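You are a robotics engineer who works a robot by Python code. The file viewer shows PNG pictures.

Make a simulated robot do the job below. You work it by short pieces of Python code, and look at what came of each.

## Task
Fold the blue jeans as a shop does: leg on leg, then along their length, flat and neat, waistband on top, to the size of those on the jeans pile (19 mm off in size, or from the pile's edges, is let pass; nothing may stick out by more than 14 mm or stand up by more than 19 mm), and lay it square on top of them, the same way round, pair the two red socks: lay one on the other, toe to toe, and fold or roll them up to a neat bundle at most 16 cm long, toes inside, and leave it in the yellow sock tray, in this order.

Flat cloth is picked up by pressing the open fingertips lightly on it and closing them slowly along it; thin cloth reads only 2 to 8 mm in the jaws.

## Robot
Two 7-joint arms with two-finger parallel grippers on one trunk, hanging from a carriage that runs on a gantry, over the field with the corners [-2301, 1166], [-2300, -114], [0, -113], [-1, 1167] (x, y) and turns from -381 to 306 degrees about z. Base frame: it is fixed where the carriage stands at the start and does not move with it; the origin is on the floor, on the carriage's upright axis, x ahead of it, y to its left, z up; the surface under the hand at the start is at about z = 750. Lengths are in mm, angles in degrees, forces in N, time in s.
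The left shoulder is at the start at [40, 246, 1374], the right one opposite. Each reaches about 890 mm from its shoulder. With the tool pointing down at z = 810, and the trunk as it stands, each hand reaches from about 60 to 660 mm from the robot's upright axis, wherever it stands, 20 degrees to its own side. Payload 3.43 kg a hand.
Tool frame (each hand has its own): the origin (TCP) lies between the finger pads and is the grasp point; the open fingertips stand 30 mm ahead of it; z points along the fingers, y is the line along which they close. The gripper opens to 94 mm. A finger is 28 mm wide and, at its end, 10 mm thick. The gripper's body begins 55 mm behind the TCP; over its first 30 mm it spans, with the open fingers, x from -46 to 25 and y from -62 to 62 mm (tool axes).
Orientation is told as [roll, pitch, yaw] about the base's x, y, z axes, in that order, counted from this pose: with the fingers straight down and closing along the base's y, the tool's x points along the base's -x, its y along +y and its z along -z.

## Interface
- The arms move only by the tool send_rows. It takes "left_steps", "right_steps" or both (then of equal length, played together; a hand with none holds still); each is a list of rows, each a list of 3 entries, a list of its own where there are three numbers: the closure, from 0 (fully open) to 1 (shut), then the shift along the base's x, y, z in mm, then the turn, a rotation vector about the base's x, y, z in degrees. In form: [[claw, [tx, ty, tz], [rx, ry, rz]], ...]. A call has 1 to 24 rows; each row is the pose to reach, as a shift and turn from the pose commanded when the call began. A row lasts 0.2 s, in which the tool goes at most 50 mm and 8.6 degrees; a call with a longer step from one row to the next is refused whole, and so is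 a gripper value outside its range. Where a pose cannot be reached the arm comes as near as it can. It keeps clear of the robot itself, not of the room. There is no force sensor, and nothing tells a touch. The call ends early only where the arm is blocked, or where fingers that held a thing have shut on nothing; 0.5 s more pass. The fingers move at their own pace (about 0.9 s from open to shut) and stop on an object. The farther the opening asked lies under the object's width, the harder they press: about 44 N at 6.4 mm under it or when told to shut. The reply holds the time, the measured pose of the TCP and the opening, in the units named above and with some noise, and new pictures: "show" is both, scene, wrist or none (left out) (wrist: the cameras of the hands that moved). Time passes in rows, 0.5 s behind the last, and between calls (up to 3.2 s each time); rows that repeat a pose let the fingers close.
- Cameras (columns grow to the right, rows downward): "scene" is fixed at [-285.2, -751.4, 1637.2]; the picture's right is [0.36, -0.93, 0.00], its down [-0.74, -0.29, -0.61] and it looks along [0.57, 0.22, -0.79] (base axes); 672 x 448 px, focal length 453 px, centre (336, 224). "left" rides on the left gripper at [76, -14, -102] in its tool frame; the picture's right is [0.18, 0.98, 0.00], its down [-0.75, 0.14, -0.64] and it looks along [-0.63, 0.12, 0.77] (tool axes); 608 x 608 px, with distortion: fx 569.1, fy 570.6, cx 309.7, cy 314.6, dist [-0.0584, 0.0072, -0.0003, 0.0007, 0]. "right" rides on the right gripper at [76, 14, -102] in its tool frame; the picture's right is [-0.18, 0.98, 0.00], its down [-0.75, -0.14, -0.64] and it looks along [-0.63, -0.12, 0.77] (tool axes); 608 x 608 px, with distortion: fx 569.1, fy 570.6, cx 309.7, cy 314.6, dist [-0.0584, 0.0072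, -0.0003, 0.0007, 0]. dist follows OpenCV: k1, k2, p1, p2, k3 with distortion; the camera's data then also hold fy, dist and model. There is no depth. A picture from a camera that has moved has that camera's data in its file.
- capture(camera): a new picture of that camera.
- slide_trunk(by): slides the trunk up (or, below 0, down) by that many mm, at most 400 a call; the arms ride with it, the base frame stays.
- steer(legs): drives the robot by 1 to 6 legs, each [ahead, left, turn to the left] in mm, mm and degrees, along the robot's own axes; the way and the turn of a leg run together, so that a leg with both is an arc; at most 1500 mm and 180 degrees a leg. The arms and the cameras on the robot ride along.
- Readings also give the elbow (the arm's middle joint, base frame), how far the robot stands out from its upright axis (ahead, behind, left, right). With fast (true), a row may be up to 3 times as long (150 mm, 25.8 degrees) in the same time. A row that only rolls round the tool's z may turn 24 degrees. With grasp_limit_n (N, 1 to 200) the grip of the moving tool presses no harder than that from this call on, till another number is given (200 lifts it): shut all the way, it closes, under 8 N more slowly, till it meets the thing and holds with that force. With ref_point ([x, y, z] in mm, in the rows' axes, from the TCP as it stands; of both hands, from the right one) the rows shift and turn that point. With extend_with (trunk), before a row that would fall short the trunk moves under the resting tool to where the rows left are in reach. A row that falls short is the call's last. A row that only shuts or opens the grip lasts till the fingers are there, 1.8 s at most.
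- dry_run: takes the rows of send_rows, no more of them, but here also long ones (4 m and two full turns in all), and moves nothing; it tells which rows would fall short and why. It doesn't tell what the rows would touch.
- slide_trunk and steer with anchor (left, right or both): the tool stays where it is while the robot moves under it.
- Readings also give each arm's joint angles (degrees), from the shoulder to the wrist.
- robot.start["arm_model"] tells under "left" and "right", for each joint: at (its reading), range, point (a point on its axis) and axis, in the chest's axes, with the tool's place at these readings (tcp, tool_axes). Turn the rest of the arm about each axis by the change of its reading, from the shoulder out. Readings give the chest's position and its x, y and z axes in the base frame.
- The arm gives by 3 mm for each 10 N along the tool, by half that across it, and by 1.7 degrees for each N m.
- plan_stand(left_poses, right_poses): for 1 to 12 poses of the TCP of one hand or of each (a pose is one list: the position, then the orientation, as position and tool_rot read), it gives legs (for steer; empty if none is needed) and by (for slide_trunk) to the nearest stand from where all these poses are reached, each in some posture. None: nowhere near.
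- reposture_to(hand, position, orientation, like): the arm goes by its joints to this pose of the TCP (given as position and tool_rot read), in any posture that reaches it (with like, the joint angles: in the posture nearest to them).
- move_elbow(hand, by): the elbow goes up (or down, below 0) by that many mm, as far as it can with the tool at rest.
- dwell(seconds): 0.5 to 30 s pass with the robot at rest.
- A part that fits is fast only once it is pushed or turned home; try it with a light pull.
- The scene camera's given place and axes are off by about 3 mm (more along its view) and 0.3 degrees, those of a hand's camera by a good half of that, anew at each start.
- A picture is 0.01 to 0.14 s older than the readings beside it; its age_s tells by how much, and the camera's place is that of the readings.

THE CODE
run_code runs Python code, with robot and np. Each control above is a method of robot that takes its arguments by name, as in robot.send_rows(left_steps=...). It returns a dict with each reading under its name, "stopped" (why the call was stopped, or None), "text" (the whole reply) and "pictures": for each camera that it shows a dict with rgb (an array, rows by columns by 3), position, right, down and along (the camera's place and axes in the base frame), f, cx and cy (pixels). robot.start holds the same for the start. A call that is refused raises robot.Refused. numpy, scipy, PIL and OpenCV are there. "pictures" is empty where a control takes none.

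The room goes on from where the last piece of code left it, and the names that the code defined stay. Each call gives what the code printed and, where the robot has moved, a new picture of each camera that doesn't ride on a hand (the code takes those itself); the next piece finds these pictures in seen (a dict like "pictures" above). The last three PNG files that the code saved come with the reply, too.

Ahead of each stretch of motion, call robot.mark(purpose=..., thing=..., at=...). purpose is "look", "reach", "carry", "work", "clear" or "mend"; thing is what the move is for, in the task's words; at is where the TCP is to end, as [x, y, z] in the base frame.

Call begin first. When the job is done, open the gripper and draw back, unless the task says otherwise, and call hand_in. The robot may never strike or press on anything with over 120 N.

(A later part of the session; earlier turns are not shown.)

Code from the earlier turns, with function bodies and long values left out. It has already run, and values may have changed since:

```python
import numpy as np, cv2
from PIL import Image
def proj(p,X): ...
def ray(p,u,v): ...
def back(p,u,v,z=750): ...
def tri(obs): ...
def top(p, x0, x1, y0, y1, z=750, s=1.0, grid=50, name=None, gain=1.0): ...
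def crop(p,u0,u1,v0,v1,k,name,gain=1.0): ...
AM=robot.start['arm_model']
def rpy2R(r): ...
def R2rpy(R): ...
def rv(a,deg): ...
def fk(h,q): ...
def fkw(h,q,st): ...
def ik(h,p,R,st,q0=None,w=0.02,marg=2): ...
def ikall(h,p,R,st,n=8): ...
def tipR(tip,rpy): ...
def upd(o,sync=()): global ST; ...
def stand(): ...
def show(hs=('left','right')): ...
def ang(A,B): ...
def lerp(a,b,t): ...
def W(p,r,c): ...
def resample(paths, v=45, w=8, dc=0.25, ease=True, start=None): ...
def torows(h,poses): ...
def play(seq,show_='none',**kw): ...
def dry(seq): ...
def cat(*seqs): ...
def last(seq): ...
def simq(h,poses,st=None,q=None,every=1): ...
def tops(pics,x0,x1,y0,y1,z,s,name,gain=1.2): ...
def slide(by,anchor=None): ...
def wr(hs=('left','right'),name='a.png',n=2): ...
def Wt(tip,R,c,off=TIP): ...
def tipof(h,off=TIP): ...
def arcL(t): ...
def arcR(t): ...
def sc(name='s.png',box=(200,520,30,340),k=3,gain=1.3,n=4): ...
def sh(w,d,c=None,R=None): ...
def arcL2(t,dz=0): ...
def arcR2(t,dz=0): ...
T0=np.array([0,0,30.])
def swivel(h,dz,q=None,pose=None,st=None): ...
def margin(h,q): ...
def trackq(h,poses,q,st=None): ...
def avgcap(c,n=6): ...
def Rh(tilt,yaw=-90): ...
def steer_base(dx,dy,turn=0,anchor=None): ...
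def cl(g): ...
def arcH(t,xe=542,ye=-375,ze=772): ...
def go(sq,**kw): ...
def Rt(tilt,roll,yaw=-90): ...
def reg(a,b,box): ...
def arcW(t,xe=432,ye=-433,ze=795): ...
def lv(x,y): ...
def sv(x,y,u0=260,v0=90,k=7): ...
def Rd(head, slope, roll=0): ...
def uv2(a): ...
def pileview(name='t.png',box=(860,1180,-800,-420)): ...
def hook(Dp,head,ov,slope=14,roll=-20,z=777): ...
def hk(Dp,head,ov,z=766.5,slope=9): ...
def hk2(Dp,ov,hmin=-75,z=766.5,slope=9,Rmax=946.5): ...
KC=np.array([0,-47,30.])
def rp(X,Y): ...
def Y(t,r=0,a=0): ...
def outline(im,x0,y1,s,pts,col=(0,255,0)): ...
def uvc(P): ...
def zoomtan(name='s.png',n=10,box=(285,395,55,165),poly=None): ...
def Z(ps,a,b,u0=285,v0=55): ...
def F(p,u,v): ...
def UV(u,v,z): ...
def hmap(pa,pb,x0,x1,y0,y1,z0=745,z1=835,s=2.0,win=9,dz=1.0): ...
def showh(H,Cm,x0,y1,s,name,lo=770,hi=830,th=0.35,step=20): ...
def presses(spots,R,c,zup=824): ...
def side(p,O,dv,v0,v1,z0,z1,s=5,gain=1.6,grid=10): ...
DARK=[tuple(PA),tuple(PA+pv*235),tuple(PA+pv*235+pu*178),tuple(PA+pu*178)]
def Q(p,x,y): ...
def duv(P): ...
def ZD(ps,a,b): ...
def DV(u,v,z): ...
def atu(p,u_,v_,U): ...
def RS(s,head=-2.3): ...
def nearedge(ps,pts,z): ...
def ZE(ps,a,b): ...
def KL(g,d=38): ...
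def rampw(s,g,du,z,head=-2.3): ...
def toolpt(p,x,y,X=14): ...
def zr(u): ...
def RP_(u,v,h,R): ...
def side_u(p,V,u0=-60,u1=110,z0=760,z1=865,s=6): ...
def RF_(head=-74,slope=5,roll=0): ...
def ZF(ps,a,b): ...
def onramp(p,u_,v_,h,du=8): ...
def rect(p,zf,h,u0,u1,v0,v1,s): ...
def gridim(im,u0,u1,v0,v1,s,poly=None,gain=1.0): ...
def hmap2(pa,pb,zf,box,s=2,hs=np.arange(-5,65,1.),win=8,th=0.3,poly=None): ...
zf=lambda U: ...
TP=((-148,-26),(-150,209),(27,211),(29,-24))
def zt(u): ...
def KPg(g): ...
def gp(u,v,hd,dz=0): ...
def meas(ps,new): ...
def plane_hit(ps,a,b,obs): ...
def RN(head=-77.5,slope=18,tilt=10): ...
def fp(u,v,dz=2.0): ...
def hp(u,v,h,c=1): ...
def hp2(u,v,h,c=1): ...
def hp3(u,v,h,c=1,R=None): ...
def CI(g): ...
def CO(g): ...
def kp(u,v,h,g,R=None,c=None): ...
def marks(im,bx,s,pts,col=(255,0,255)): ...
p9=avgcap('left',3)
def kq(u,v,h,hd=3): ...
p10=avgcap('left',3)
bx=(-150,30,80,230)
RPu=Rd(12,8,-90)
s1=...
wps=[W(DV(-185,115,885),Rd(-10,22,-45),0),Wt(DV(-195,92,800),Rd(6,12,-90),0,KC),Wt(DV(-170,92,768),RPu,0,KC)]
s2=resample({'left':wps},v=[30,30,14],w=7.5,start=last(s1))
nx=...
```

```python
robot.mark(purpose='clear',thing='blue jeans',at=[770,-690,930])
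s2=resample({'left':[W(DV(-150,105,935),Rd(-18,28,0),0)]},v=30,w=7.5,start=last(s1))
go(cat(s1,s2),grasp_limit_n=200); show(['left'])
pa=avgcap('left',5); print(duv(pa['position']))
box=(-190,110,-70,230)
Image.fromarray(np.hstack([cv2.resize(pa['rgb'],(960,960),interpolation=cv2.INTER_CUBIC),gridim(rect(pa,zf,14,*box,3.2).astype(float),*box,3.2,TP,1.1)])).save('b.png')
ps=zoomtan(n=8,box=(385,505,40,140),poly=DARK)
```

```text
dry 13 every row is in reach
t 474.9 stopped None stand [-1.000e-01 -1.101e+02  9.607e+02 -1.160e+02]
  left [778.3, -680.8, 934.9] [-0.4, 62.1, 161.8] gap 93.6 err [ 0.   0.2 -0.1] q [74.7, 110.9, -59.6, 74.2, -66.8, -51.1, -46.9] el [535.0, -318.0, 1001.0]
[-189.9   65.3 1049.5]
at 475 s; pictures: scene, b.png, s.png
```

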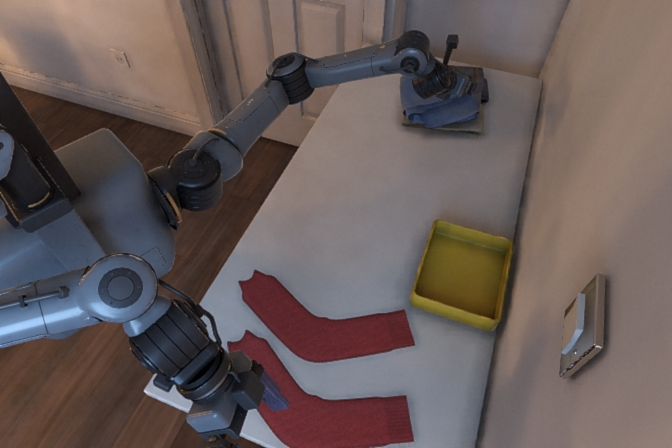

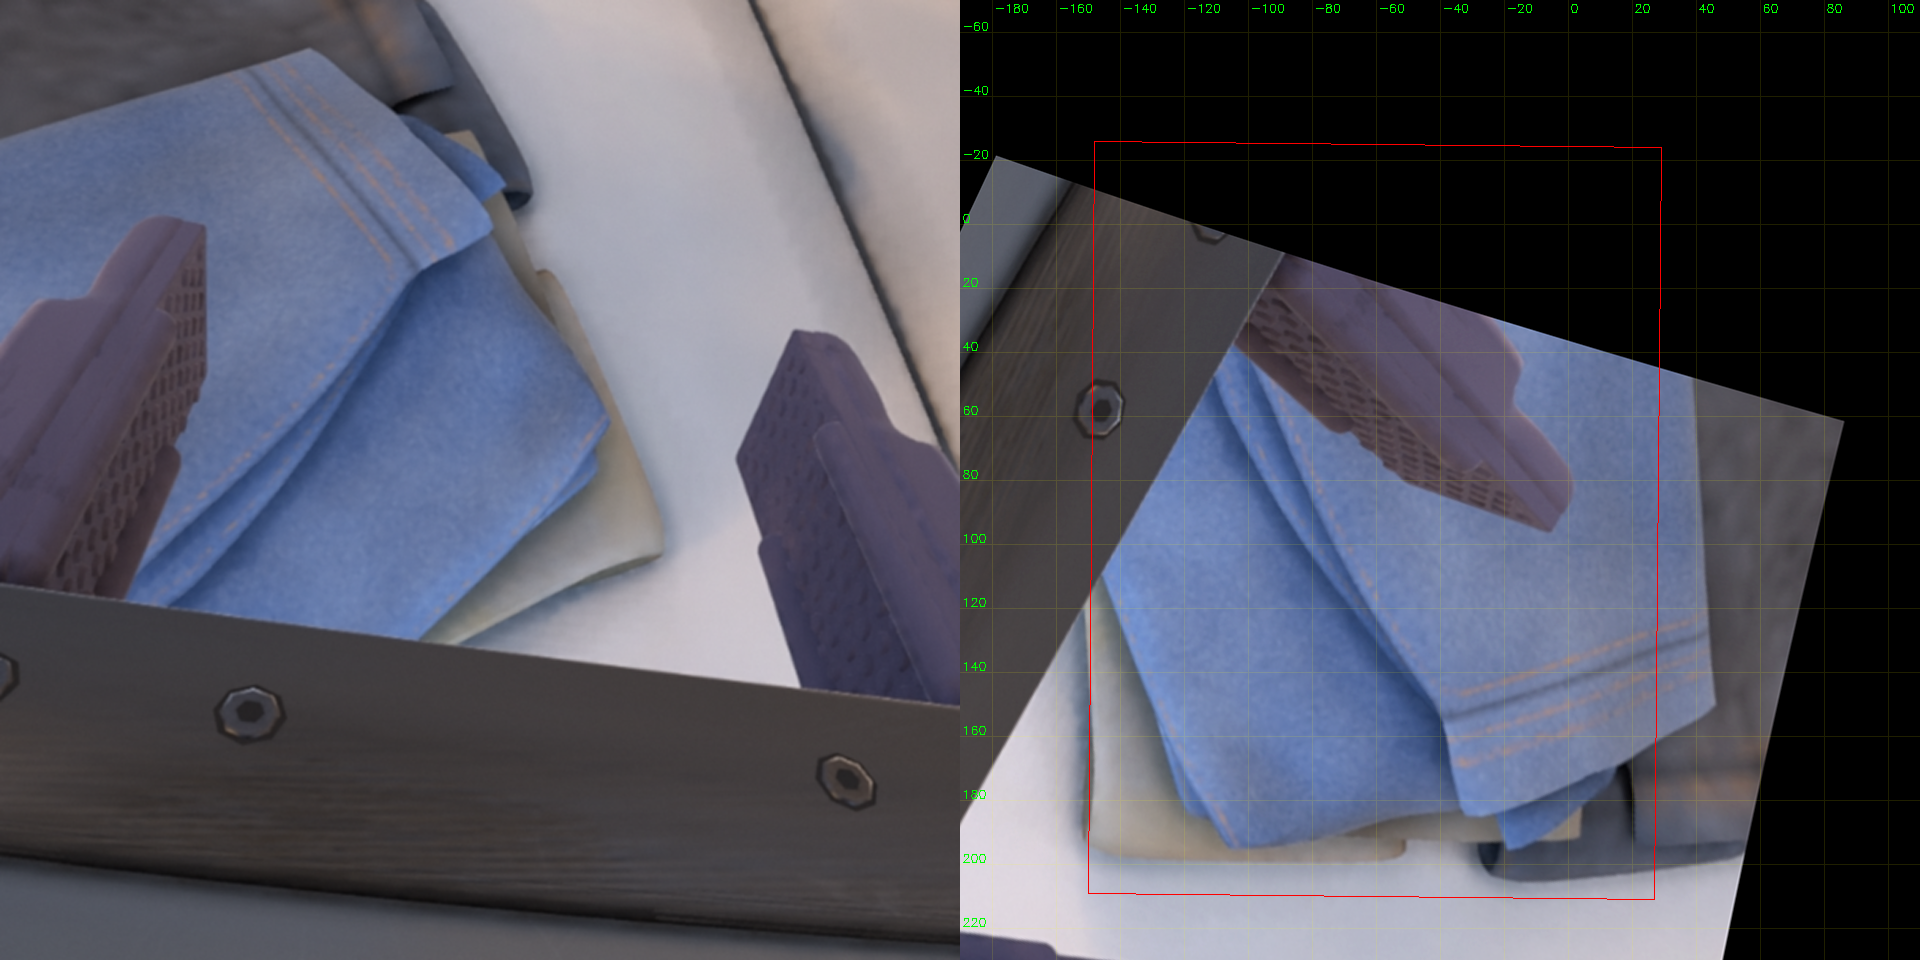

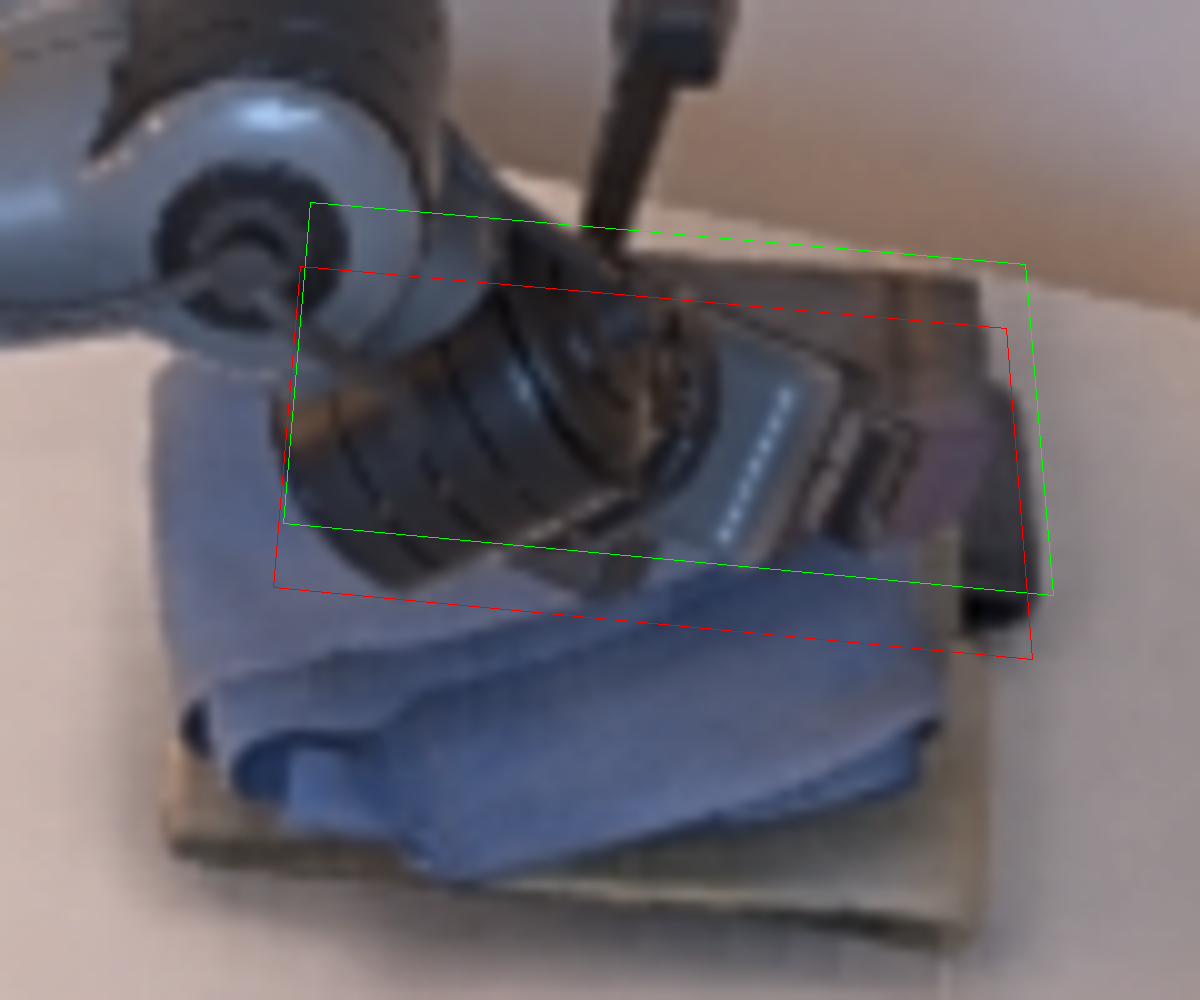

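```python
robot.mark(purpose='mend',thing='tan jeans with the blue jeans on it',at=[735,-676,820])
wps=[W(DV(-172,95,890),Rd(-10,22,-50),0),Wt(DV(-175,92,800),Rd(2,13,-88),0,KC),Wt(DV(-164,92,768),Rd(8,8,-90),0,KC)]
sq=resample({'left':wps},v=[30,30,14],w=7.5)
simq('left',sq['left'],every=3)
print([duv(w[0]+w[1]@KC).tolist() for w in sq['left']])
go(sq); show(['left'])
pm=avgcap('left',4); Image.fromarray(np.clip(255*(np.rot90(pm['rgb'],1)/255.)**0.7,0,255).astype(np.uint8)).resize((1000,1000),Image.BICUBIC).save('a.png')
```

```text
left 0 [ 777. -681.  932.] 0.0 0.0 [ 76. 111. -61.  75. -66. -52. -43.] [ 536. -316.  999.]
left 3 [ 767. -679.  914.] 0.0 0.0 [ 81. 111. -68.  79. -66. -58. -18.] [ 537. -316.  986.]
left 6 [ 758. -677.  896.] 0.0 0.0 [ 87. 109. -75.  79. -70. -65.   8.] [ 536. -326.  973.]
left 9 [ 747. -676.  877.] 0.0 0.0 [ 94. 106. -83.  79. -74. -73.  36.] [ 532. -343.  960.]
left 12 [ 736. -676.  859.] 0.0 0.0 [ 127.  103. -111.   74.  -82.  -88.   61.] [ 521. -372.  922.]
left 15 [ 738. -675.  825.] 0.0 0.0 [ 144.  105. -131.   70.  -68.  -98.   61.] [ 513. -380.  895.]
left 16 [ 739. -675.  819.] 0.0 0.0 [ 145.  105. -134.   69.  -65.  -98.   61.] [ 512. -382.  894.]
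[[-106.0, 76.5, 915.7], [-111.5, 74.1, 905.1], [-117.3, 72.2, 894.6], [-123.2, 71.1, 884.2], [-129.3, 70.6, 873.9], [-135.4, 70.7, 863.9], [-141.5, 71.4, 854.1], [-147.6, 72.7, 844.8], [-152.8, 75.3, 836.2], [-157.8, 78.3, 828.0], [-162.5, 81.5, 820.3], [-167.0, 84.9, 813.0], [-171.2, 88.5, 806.2], [-174.9, 92.0, 799.6], [-170.5, 92.1, 786.9], [-166.2, 92.0, 774.3], [-164.0, 92.0, 768.0]]
dry 17 every row is in reach
t 478.9 stopped None stand [   0.  -110.1  960.1 -116. ]
  left [739.3, -674.0, 819.4] [82.1, -0.1, -82.0] gap 93.6 err [0.4 0.5 0.7] q [143.7, 105.3, -132.7, 70.0, -63.6, -98.3, 59.4] el [513.0, -379.0, 893.0]
at 479 s; pictures: scene, a.png
```

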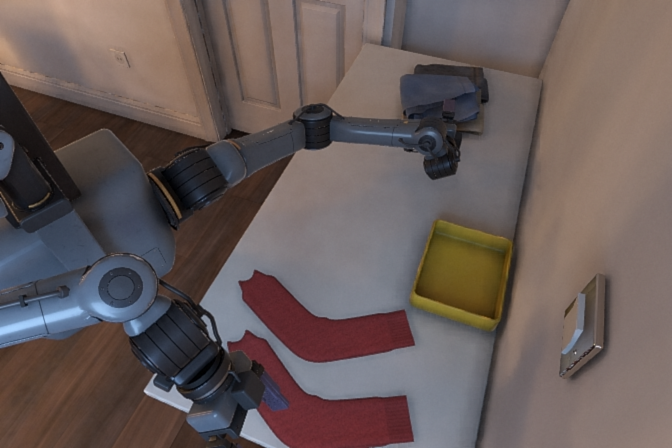

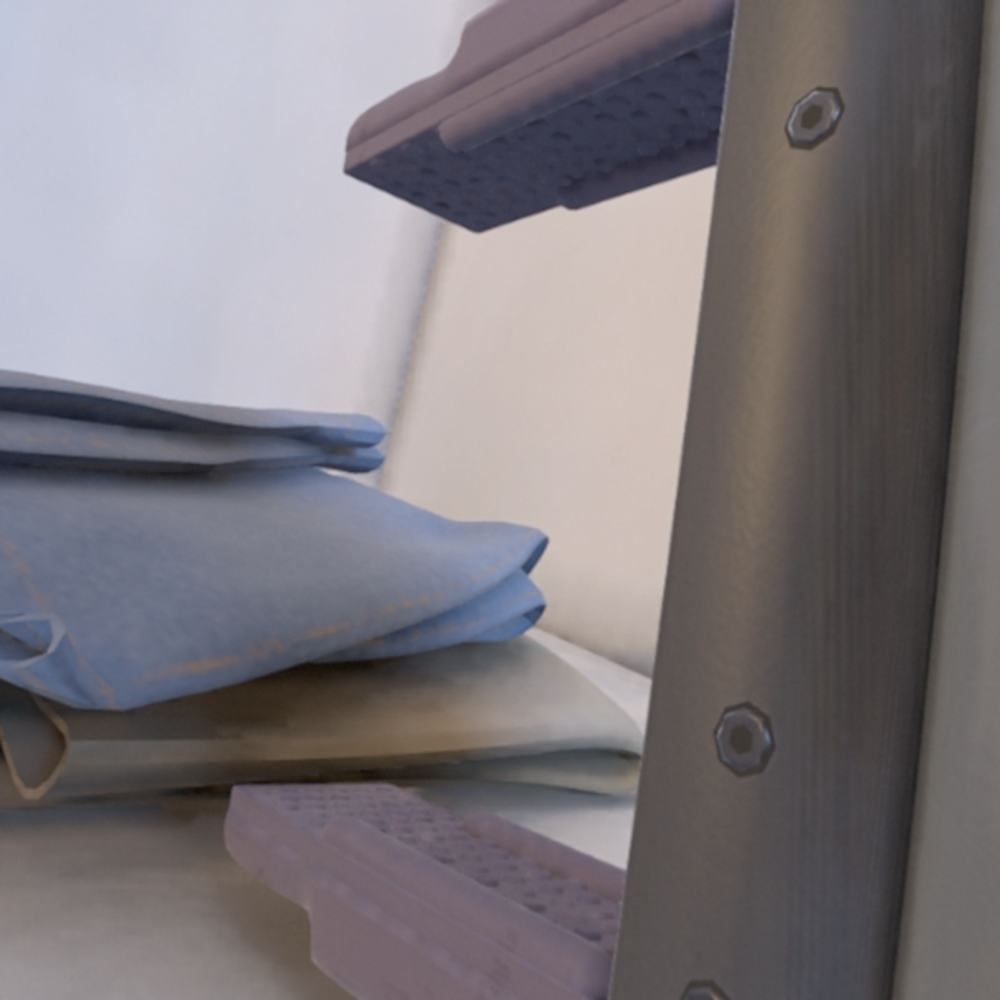

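```python
RPu=Rd(12,8,-90)
go(resample({'left':[Wt(DV(-150,92,767),RPu,0,KC),Wt(DV(-100,92,766),RPu,0,KC)]},v=[7,6],w=3)); show(['left'])
pm=avgcap('left',3); Image.fromarray(np.clip(255*(np.rot90(pm['rgb'],1)/255.)**0.7,0,255).astype(np.uint8)).resize((1000,1000),Image.BICUBIC).save('a.png')
ps=zoomtan(n=6,box=(385,505,30,130),poly=DARK)
```

```text
dry 12 every row is in reach
t 481.9 stopped None stand [-4.000e-01 -1.107e+02  9.604e+02 -1.160e+02]
  left [799.8, -663.9, 817.7] [81.7, -0.1, -77.9] gap 93.3 err [-1.8 -1.6  1. ] q [129.3, 98.8, -128.8, 56.6, -54.6, -85.8, 57.4] el [512.0, -394.0, 928.0]
at 482 s; pictures: scene, a.png, s.png
```

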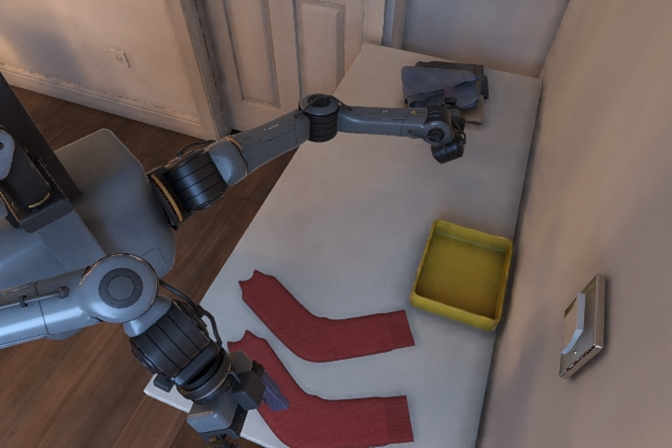

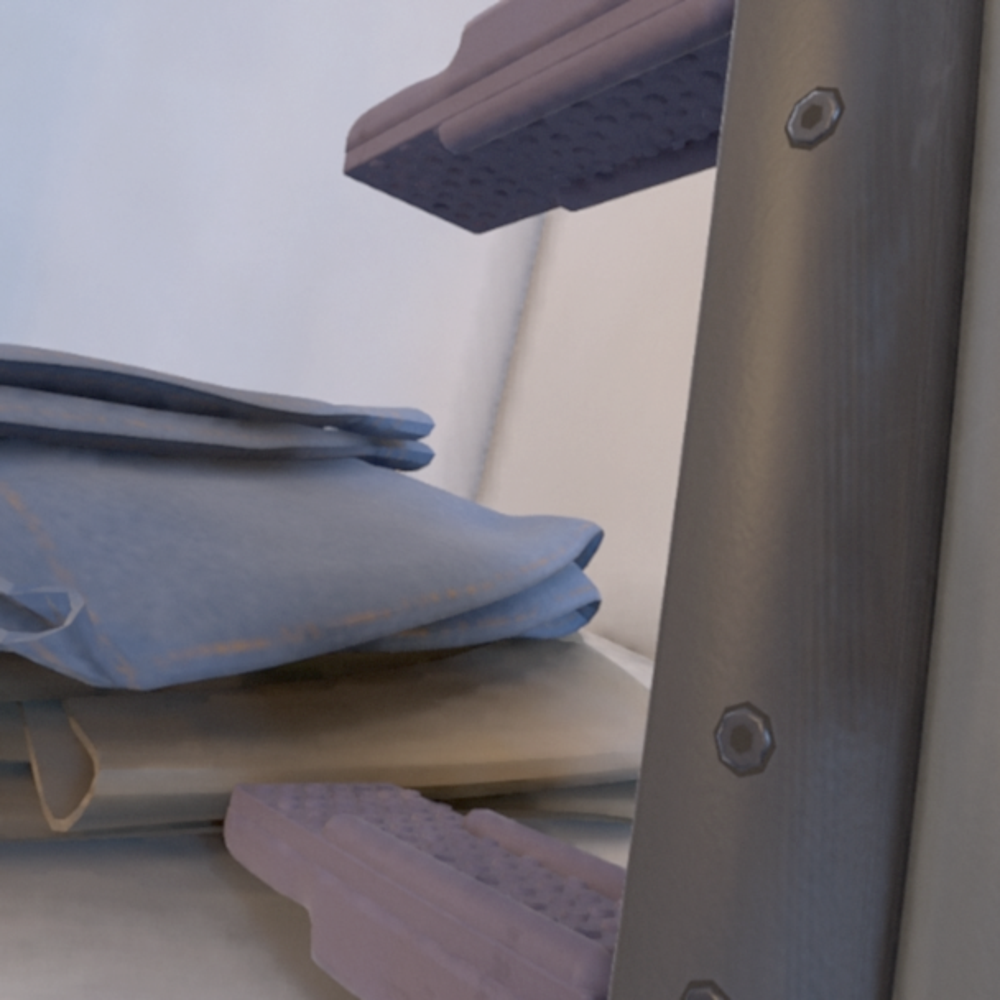

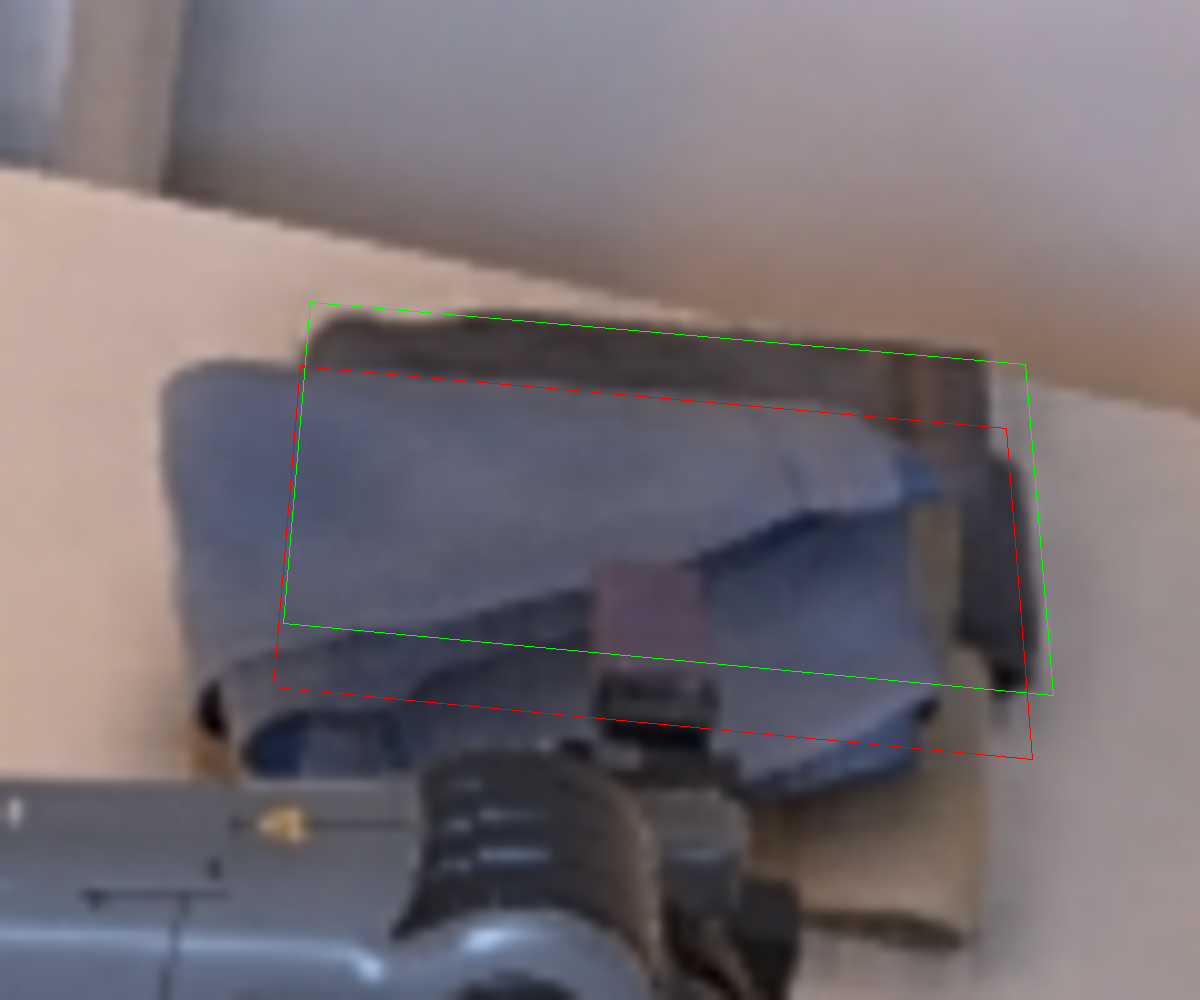

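```python
go(resample({'left':[Wt(DV(-96,92,777),RPu,0,KC),Wt(DV(-89,92,791),RPu,0,KC)]},v=4,w=3)); show(['left']); print(duv(tipof('left',KC)))
pm=avgcap('left',3); Image.fromarray(np.clip(255*(np.rot90(pm['rgb'],1)/255.)**0.7,0,255).astype(np.uint8)).resize((1000,1000),Image.BICUBIC).save('a.png')
ps=zoomtan(n=6,box=(385,505,30,130),poly=DARK)
```

```text
dry 8 every row is in reach
t 483.9 stopped None stand [-7.000e-01 -1.101e+02  9.604e+02 -1.160e+02]
  left [811.4, -659.7, 841.0] [81.7, -0.1, -77.8] gap 93.9 err [-1.   0.2 -0.7] q [115.6, 98.4, -114.2, 56.2, -53.5, -84.3, 54.3] el [515.0, -390.0, 940.0]
[-90.2  91.6 790.2]
at 484 s; pictures: scene, a.png, s.png
```

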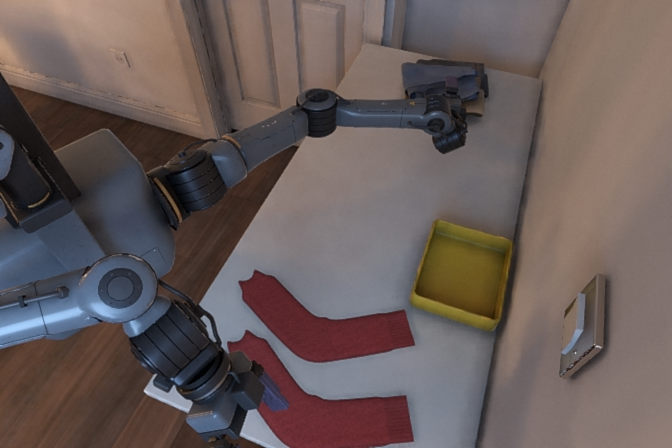

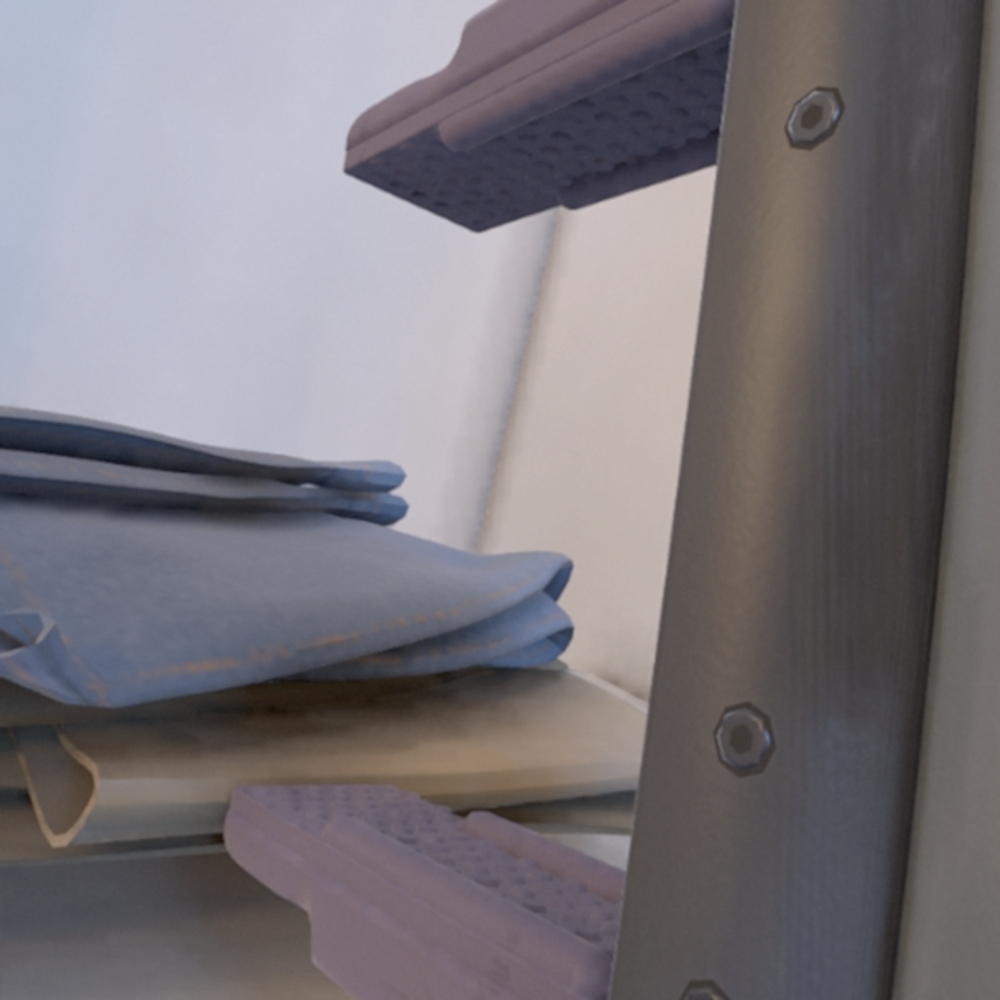

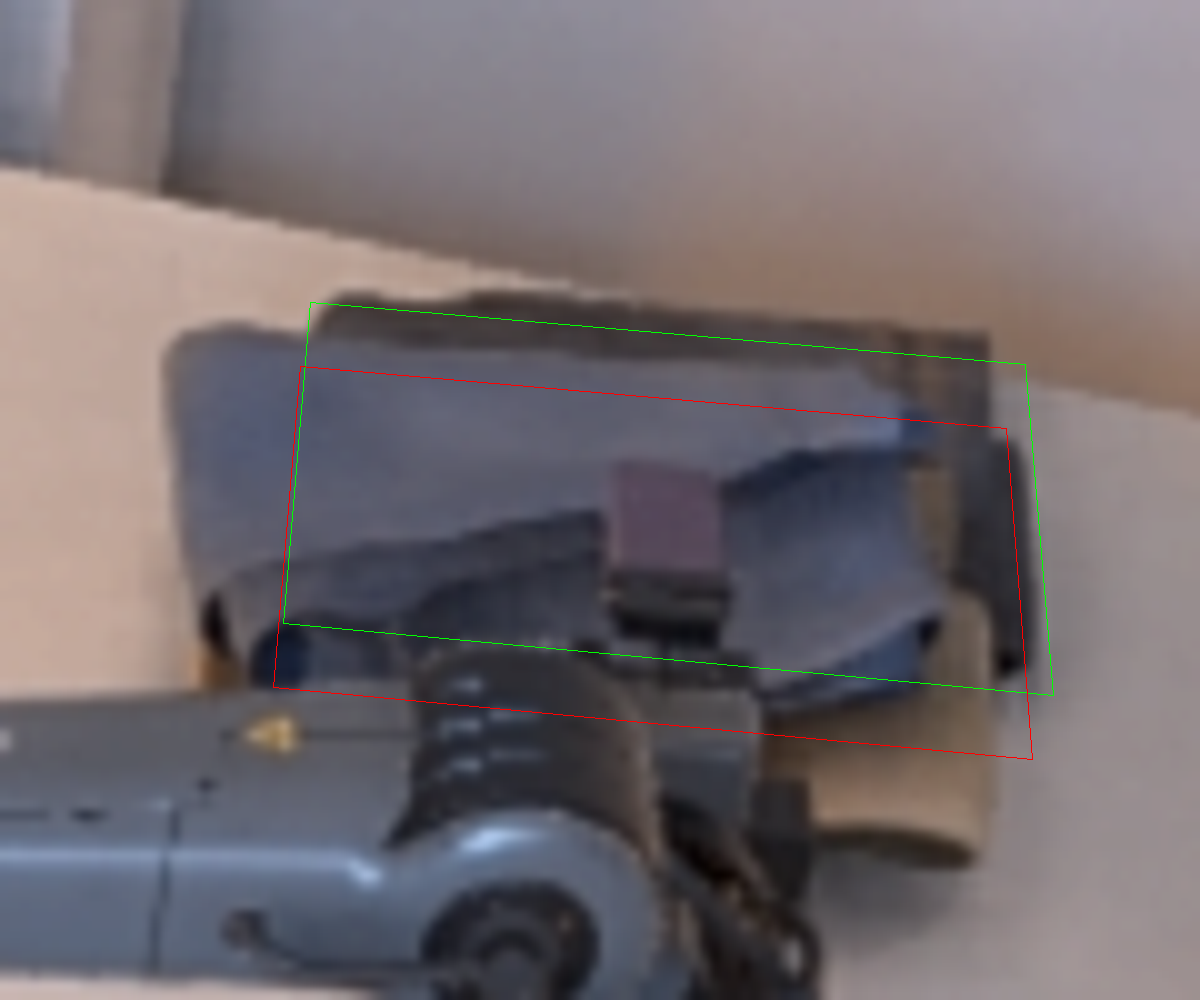

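```python
def Z3(ps,a,b): return Z(ps,a,b,385,30)
print('before',duv(back(*ZF(ps,978,280),772)),duv(back(*ZF(ps,335,245),772)))
print('now',duv(back(*Z3(ps,990,335),772)),duv(back(*Z3(ps,350,295),772)))
print('tan corner',[duv(back(*Z3(ps,975,862),z)).tolist() for z in (765,775)])
go(resample({'left':[Wt(DV(-87,92,797),RPu,0,KC),Wt(DV(-79,92,799),RPu,0,KC)]},v=4,w=3)); show(['left']); print(duv(tipof('left',KC)))
pm=avgcap('left',3); Image.fromarray(np.clip(255*(np.rot90(pm['rgb'],1)/255.)**0.7,0,255).astype(np.uint8)).resize((1000,1000),Image.BICUBIC).save('a.png')
ps=zoomtan(n=6,box=(385,505,30,130),poly=DARK)
```

```text
before [171.1 220.2 772. ] [158.7   9.6 772. ]
now [198.2 225.3 772. ] [189.   13.3 772. ]
tan corner [[-71.8, 211.1, 765.0], [-84.9, 208.1, 775.0]]
dry 5 every row is in reach
t 485.3 stopped None stand [ 1.000e-01 -1.101e+02  9.604e+02 -1.160e+02]
  left [822.9, -657.9, 850.0] [82.0, -0.1, -77.8] gap 93.6 err [ 0.8 -0.2  0.3] q [108.8, 98.6, -108.2, 55.5, -49.6, -82.9, 50.5] el [516.0, -387.0, 944.0]
[-78.3  92.3 799.3]
at 485 s; pictures: scene, a.png, s.png
```

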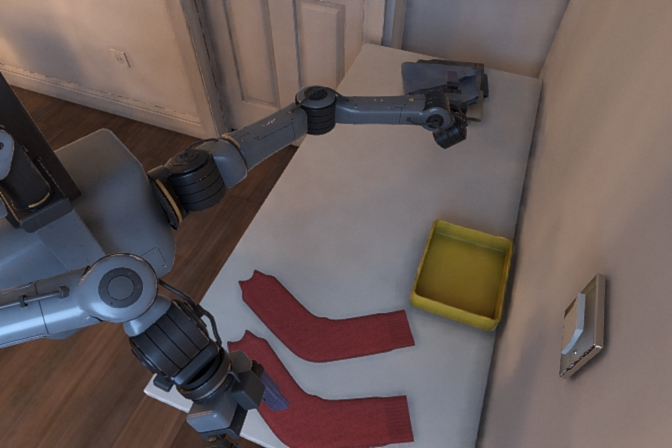

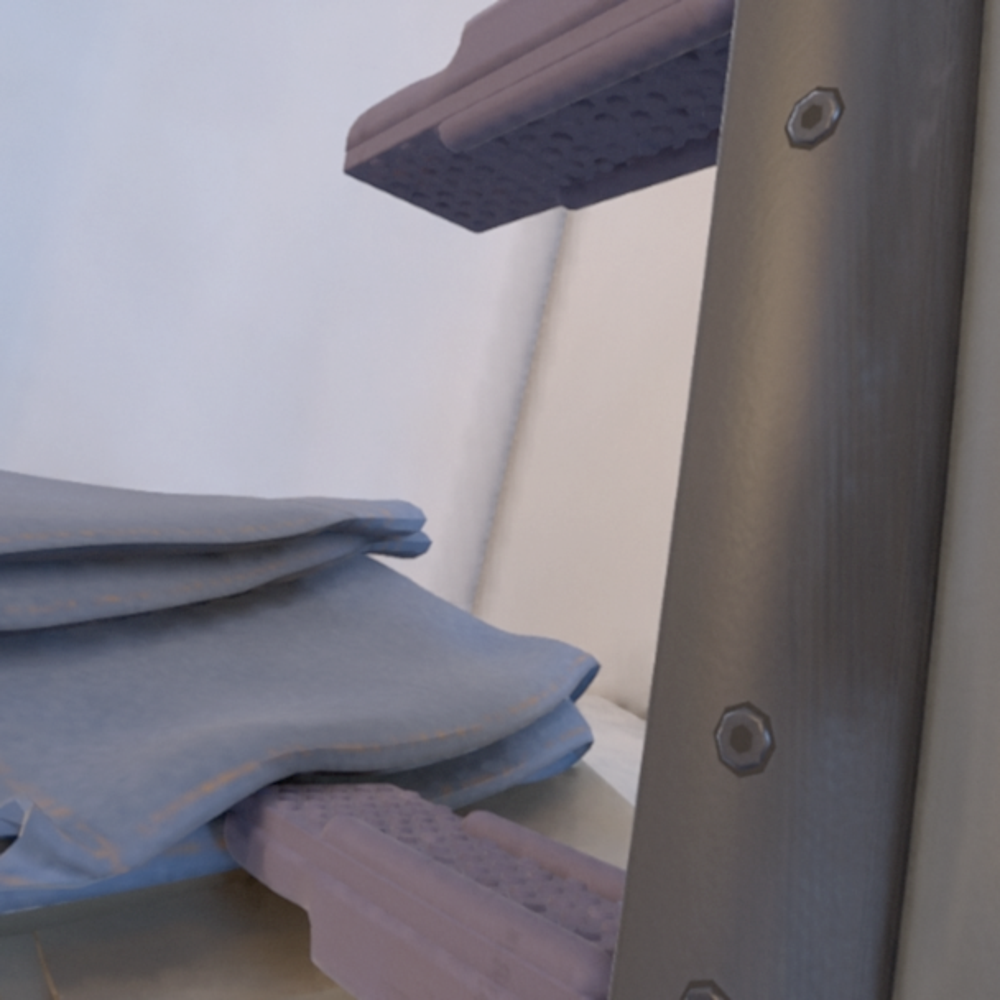

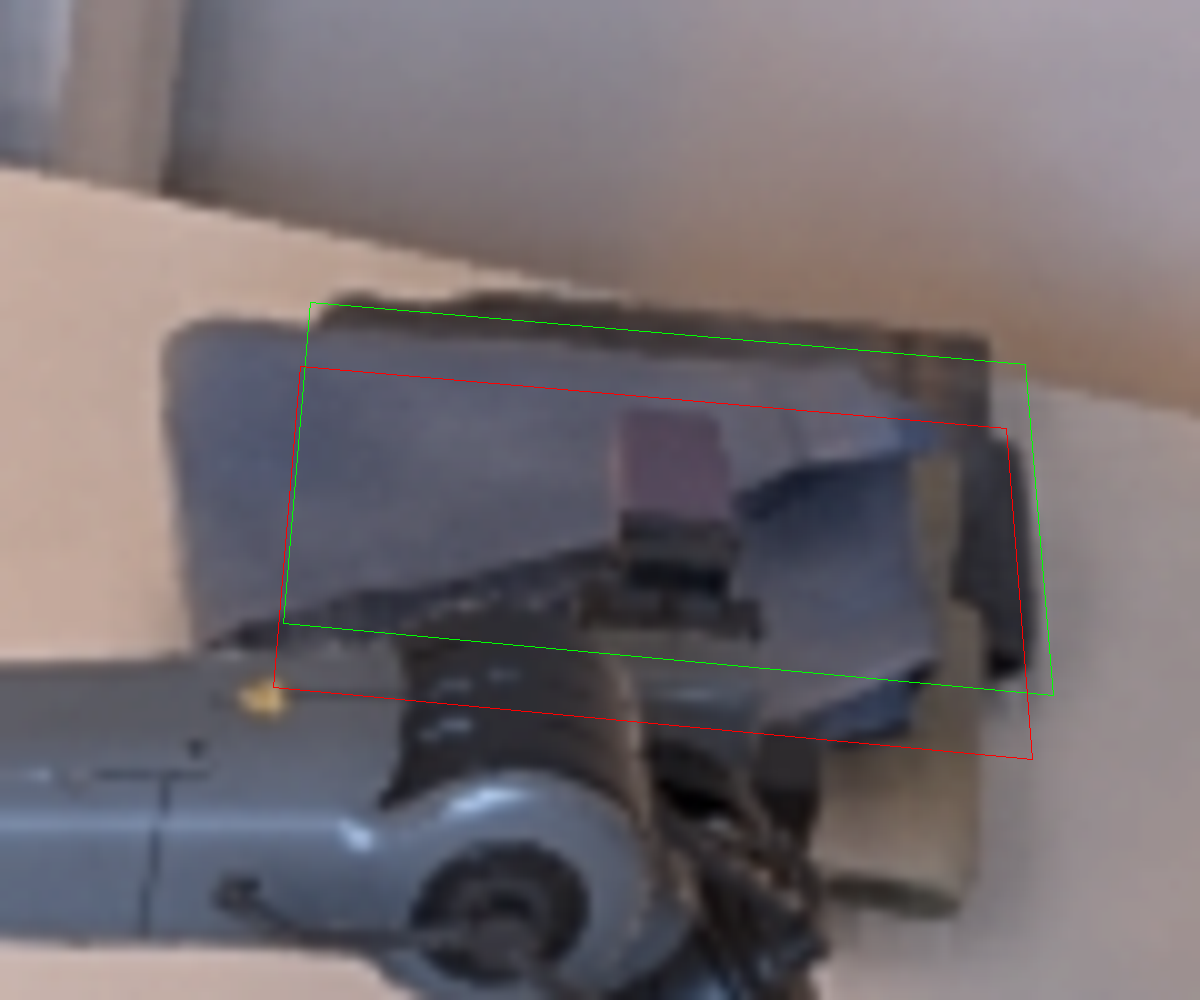

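```python
robot.mark(purpose='mend',thing='blue jeans knee fold',at=[850,-715,890])
def zt(u): return 774.4+0.218*(u+88)
zf=lambda U: zt(U)
TP=((-88,-23),(-90,212),(85,214),(87,-21))
wps=[Wt(DV(-106,92,797),Rd(10,12,-90),0,KC),Wt(DV(-112,100,835),Rd(0,20,-70),0,KC),W(DV(-85,140,905),Rd(-14,30,-15),0),W(DV(-75,158,895),Rd(-14,30,10),0.2)]
sq=resample({'left':wps},v=[10,22,30,20],w=7.5)
simq('left',sq['left'],every=3)
go(sq); show(['left'])
pa=avgcap('left',5); print(duv(pa['position']))
box=(-110,130,40,260)
Image.fromarray(np.hstack([cv2.resize(pa['rgb'],(880,880),interpolation=cv2.INTER_CUBIC),gridim(rect(pa,zf,12,*box,4).astype(float),*box,4,TP,1.1)])).save('b.png')
ps=zoomtan(n=8,box=(385,505,30,130),poly=DARK)
```

```text
left 0 [ 817. -659.  850.] 0.0 0.0 [ 110.   99. -108.   57.  -51.  -83.   51.] [ 518. -384.  942.]
left 3 [ 800. -669.  861.] 0.0 0.0 [ 112.  102. -102.   63.  -57.  -82.   43.] [ 522. -372.  940.]
left 6 [ 804. -685.  888.] 0.0 0.0 [103. 103. -88.  64. -55. -73.  16.] [ 526. -362.  951.]
left 9 [ 821. -691.  894.] 0.0 0.0 [ 94. 104. -80.  63. -51. -64.  -9.] [ 530. -351.  962.]
left 12 [ 838. -697.  901.] 0.0 0.0 [ 89. 104. -73.  58. -50. -55. -35.] [ 529. -354.  971.]
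left 15 [ 853. -705.  902.] 0.0 0.0 [ 84. 101. -66.  49. -49. -50. -61.] [ 523. -371.  977.]
left 18 [ 863. -716.  895.] 0.0 0.0 [ 79.  98. -63.  43. -45. -47. -82.] [ 516. -388.  978.]
dry 19 every row is in reach
t 489.7 stopped None stand [   0.  -110.1  960.4 -116. ]
  left [863.0, -716.7, 894.9] [-16.8, 58.4, 146.5] gap 74.7 err [ 0.  -0.2 -0.1] q [72.3, 97.8, -58.0, 42.4, -46.0, -45.6, -80.6] el [515.0, -390.0, 982.0]
[-119.   135.6 1012.7]
at 490 s; pictures: scene, b.png, s.png
```

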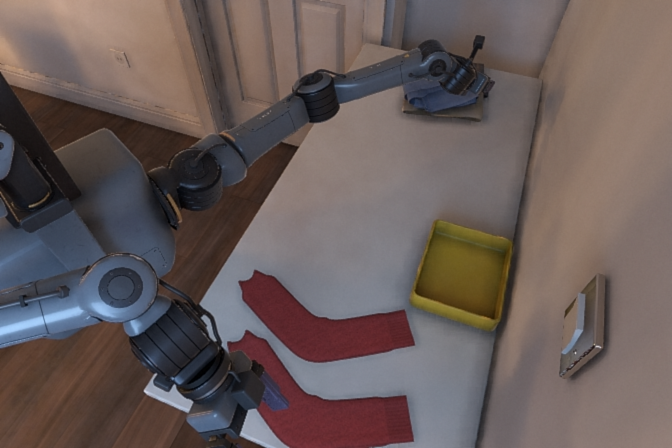

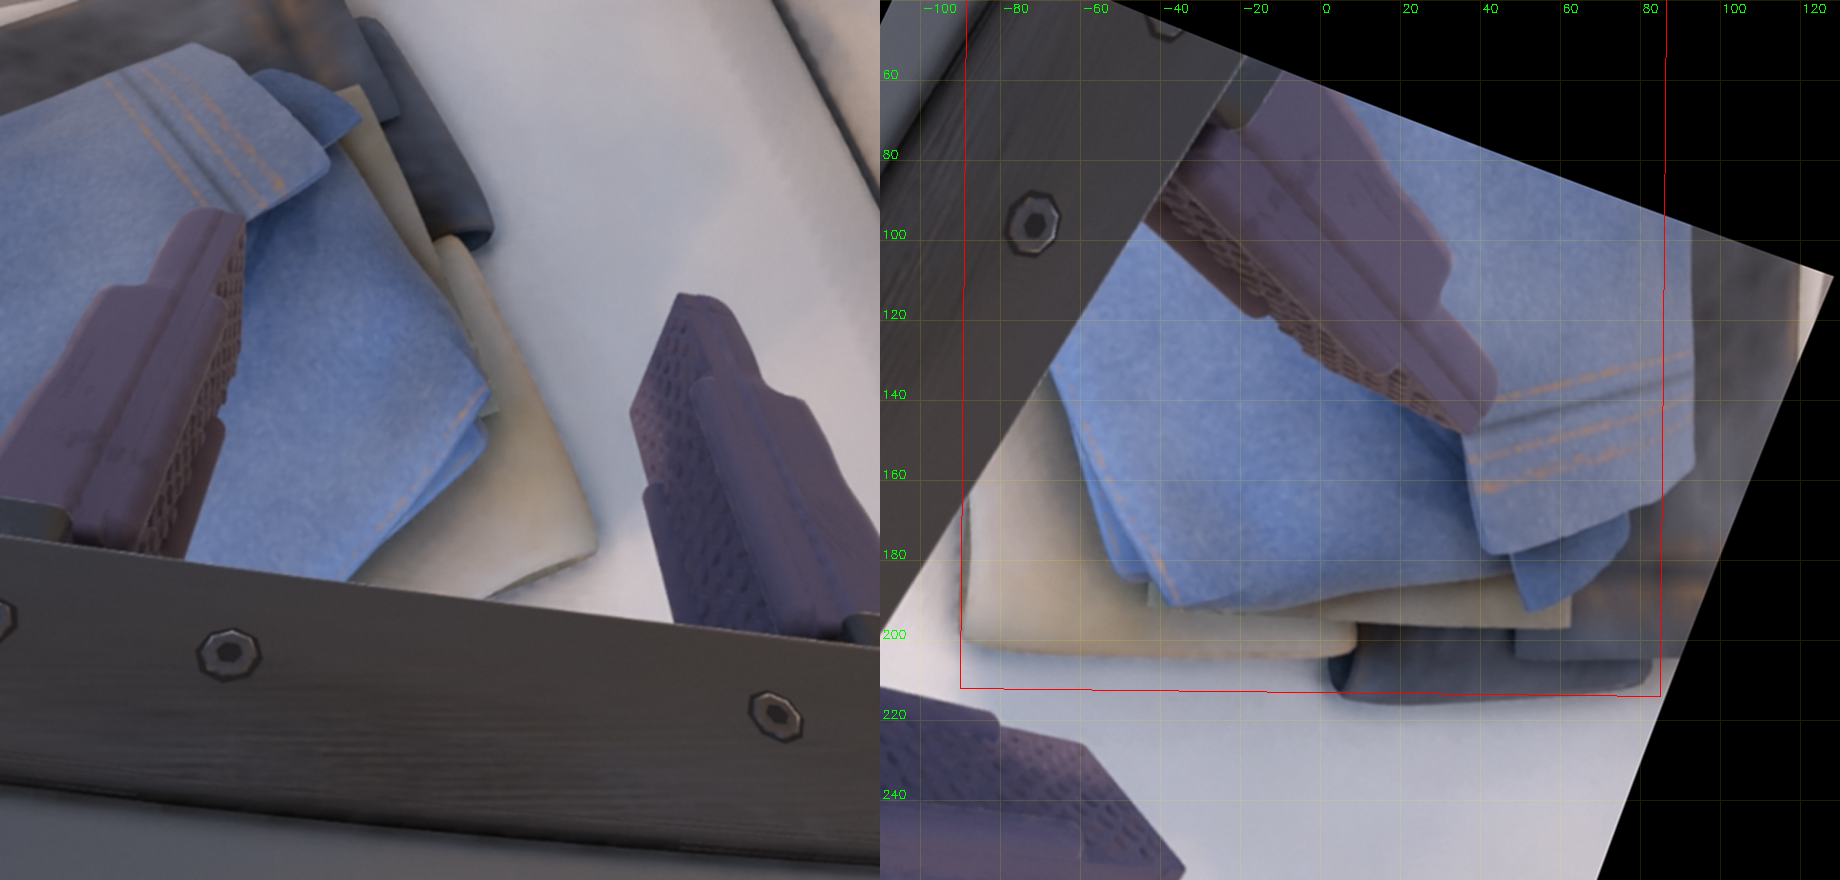

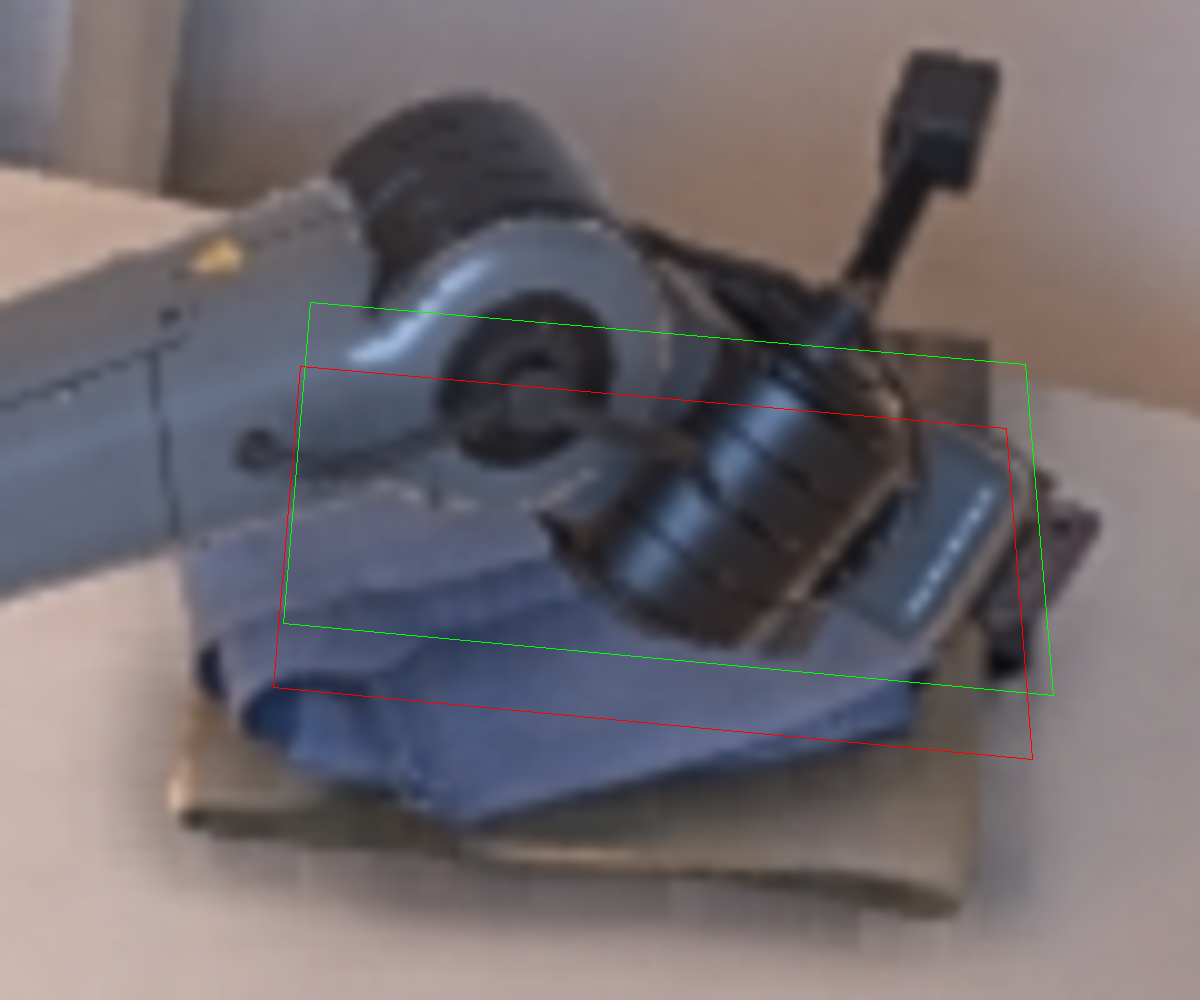

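```python
def kp2(u,v,h,g,roll,c=None,hd=-14,sl=32): return Wt(DV(u,v,zt(u)+h),Rd(hd,sl,roll),cl(g) if c is None else c,CI(max(g,10)))
s1=resample({'left':[kp2(-24,160,40,47,17),kp2(-21,160,9.5,47,18.5)]},v=[18,7])
w=[kp2(-21,160,9.5,34,22),kp2(-21,160,9.5,22,27),kp2(-21,160,9.5,12,33)]
for x,g in zip([s1['left'][-1]]+w,(47,34,22,12)):
    o=duv(x[0]+x[1]@CO(g));o2=duv(x[0]+x[1]@np.array([-14,g/2+8,27.]));o3=duv(x[0]+x[1]@np.array([-14,g/2+17,8.]));print(g,o,round(o[2]-zt(o[0]),1),round(o2[2]-zt(o2[0]),1),round(o3[2]-zt(o3[0]),1))
    b=[duv(x[0]+x[1]@np.array([a,y,z])) for a in(-46,25) for y in(-55,55) for z in(-55,-85)];print('  body',min([q[2]-max(zt(q[0]),750.5) if q[0]>-90 else q[2]-750.5 for q in b]))
s2=resample({'left':w},v=8,dc=0.07,ease=False,start=last(s1)); s2['left']+=[kp2(-21,160,10,10,33,c=1.0)]
dry(cat(s1,s2)); simq('left',cat(s1,s2)['left'],every=4)
```

```text
47 [-48.  196.4 785.9] 2.8 3.7 15.5
  body 46.200000000000045
34 [-41.1 185.2 787.7] 3.1 3.7 15.2
  body 45.0
22 [-34.5 175.2 790. ] 3.9 4.0 14.9
  body 43.5
12 [-28.6 167.5 793. ] 5.7 5.1 15.4
  body 42.10000000000002
dry 16 every row is in reach
left 0 [ 867. -718.  888.] 0.0 0.0 [ 72.  97. -58.  41. -45. -44. -82.] [ 513. -394.  981.]
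left 4 [ 886. -728.  841.] 0.0 0.0 [ 70.  90. -59.  25. -37. -37. -95.] [ 494. -431.  966.]
left 8 [ 888. -727.  819.] 0.0 0.0 [ 67.  88. -62.  23. -37. -34. -92.] [ 490. -438.  960.]
left 12 [ 891. -718.  821.] 0.0 0.0 [ 66.  91. -63.  26. -39. -32. -96.] [ 496. -427.  963.]
left 15 [ 893. -713.  823.] 0.0 0.0 [  65.   92.  -64.   27.  -39.  -32. -102.] [ 499. -423.  965.]
at 490 s; pictures: scene
```

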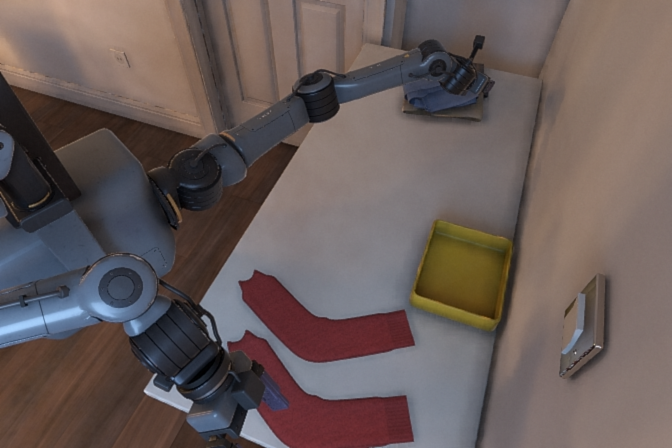

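```python
go(cat(s1,s2),grasp_limit_n=22); show(['left'])
p9=avgcap('left',3)
Image.fromarray(p9['rgb']).resize((1000,1000),Image.BICUBIC).save('b.png')
```

```text
dry 16 every row is in reach
t 493.4 stopped None stand [ 1.000e-01 -1.101e+02  9.604e+02 -1.160e+02]
  left [893.7, -712.1, 823.3] [-41.4, 45.2, 115.0] gap 10.2 err [0.5 1.1 0.7] q [63.0, 91.8, -61.9, 27.4, -39.3, -31.9, -101.5] el [499.0, -422.0, 966.0]
at 494 s; pictures: scene, b.png
```

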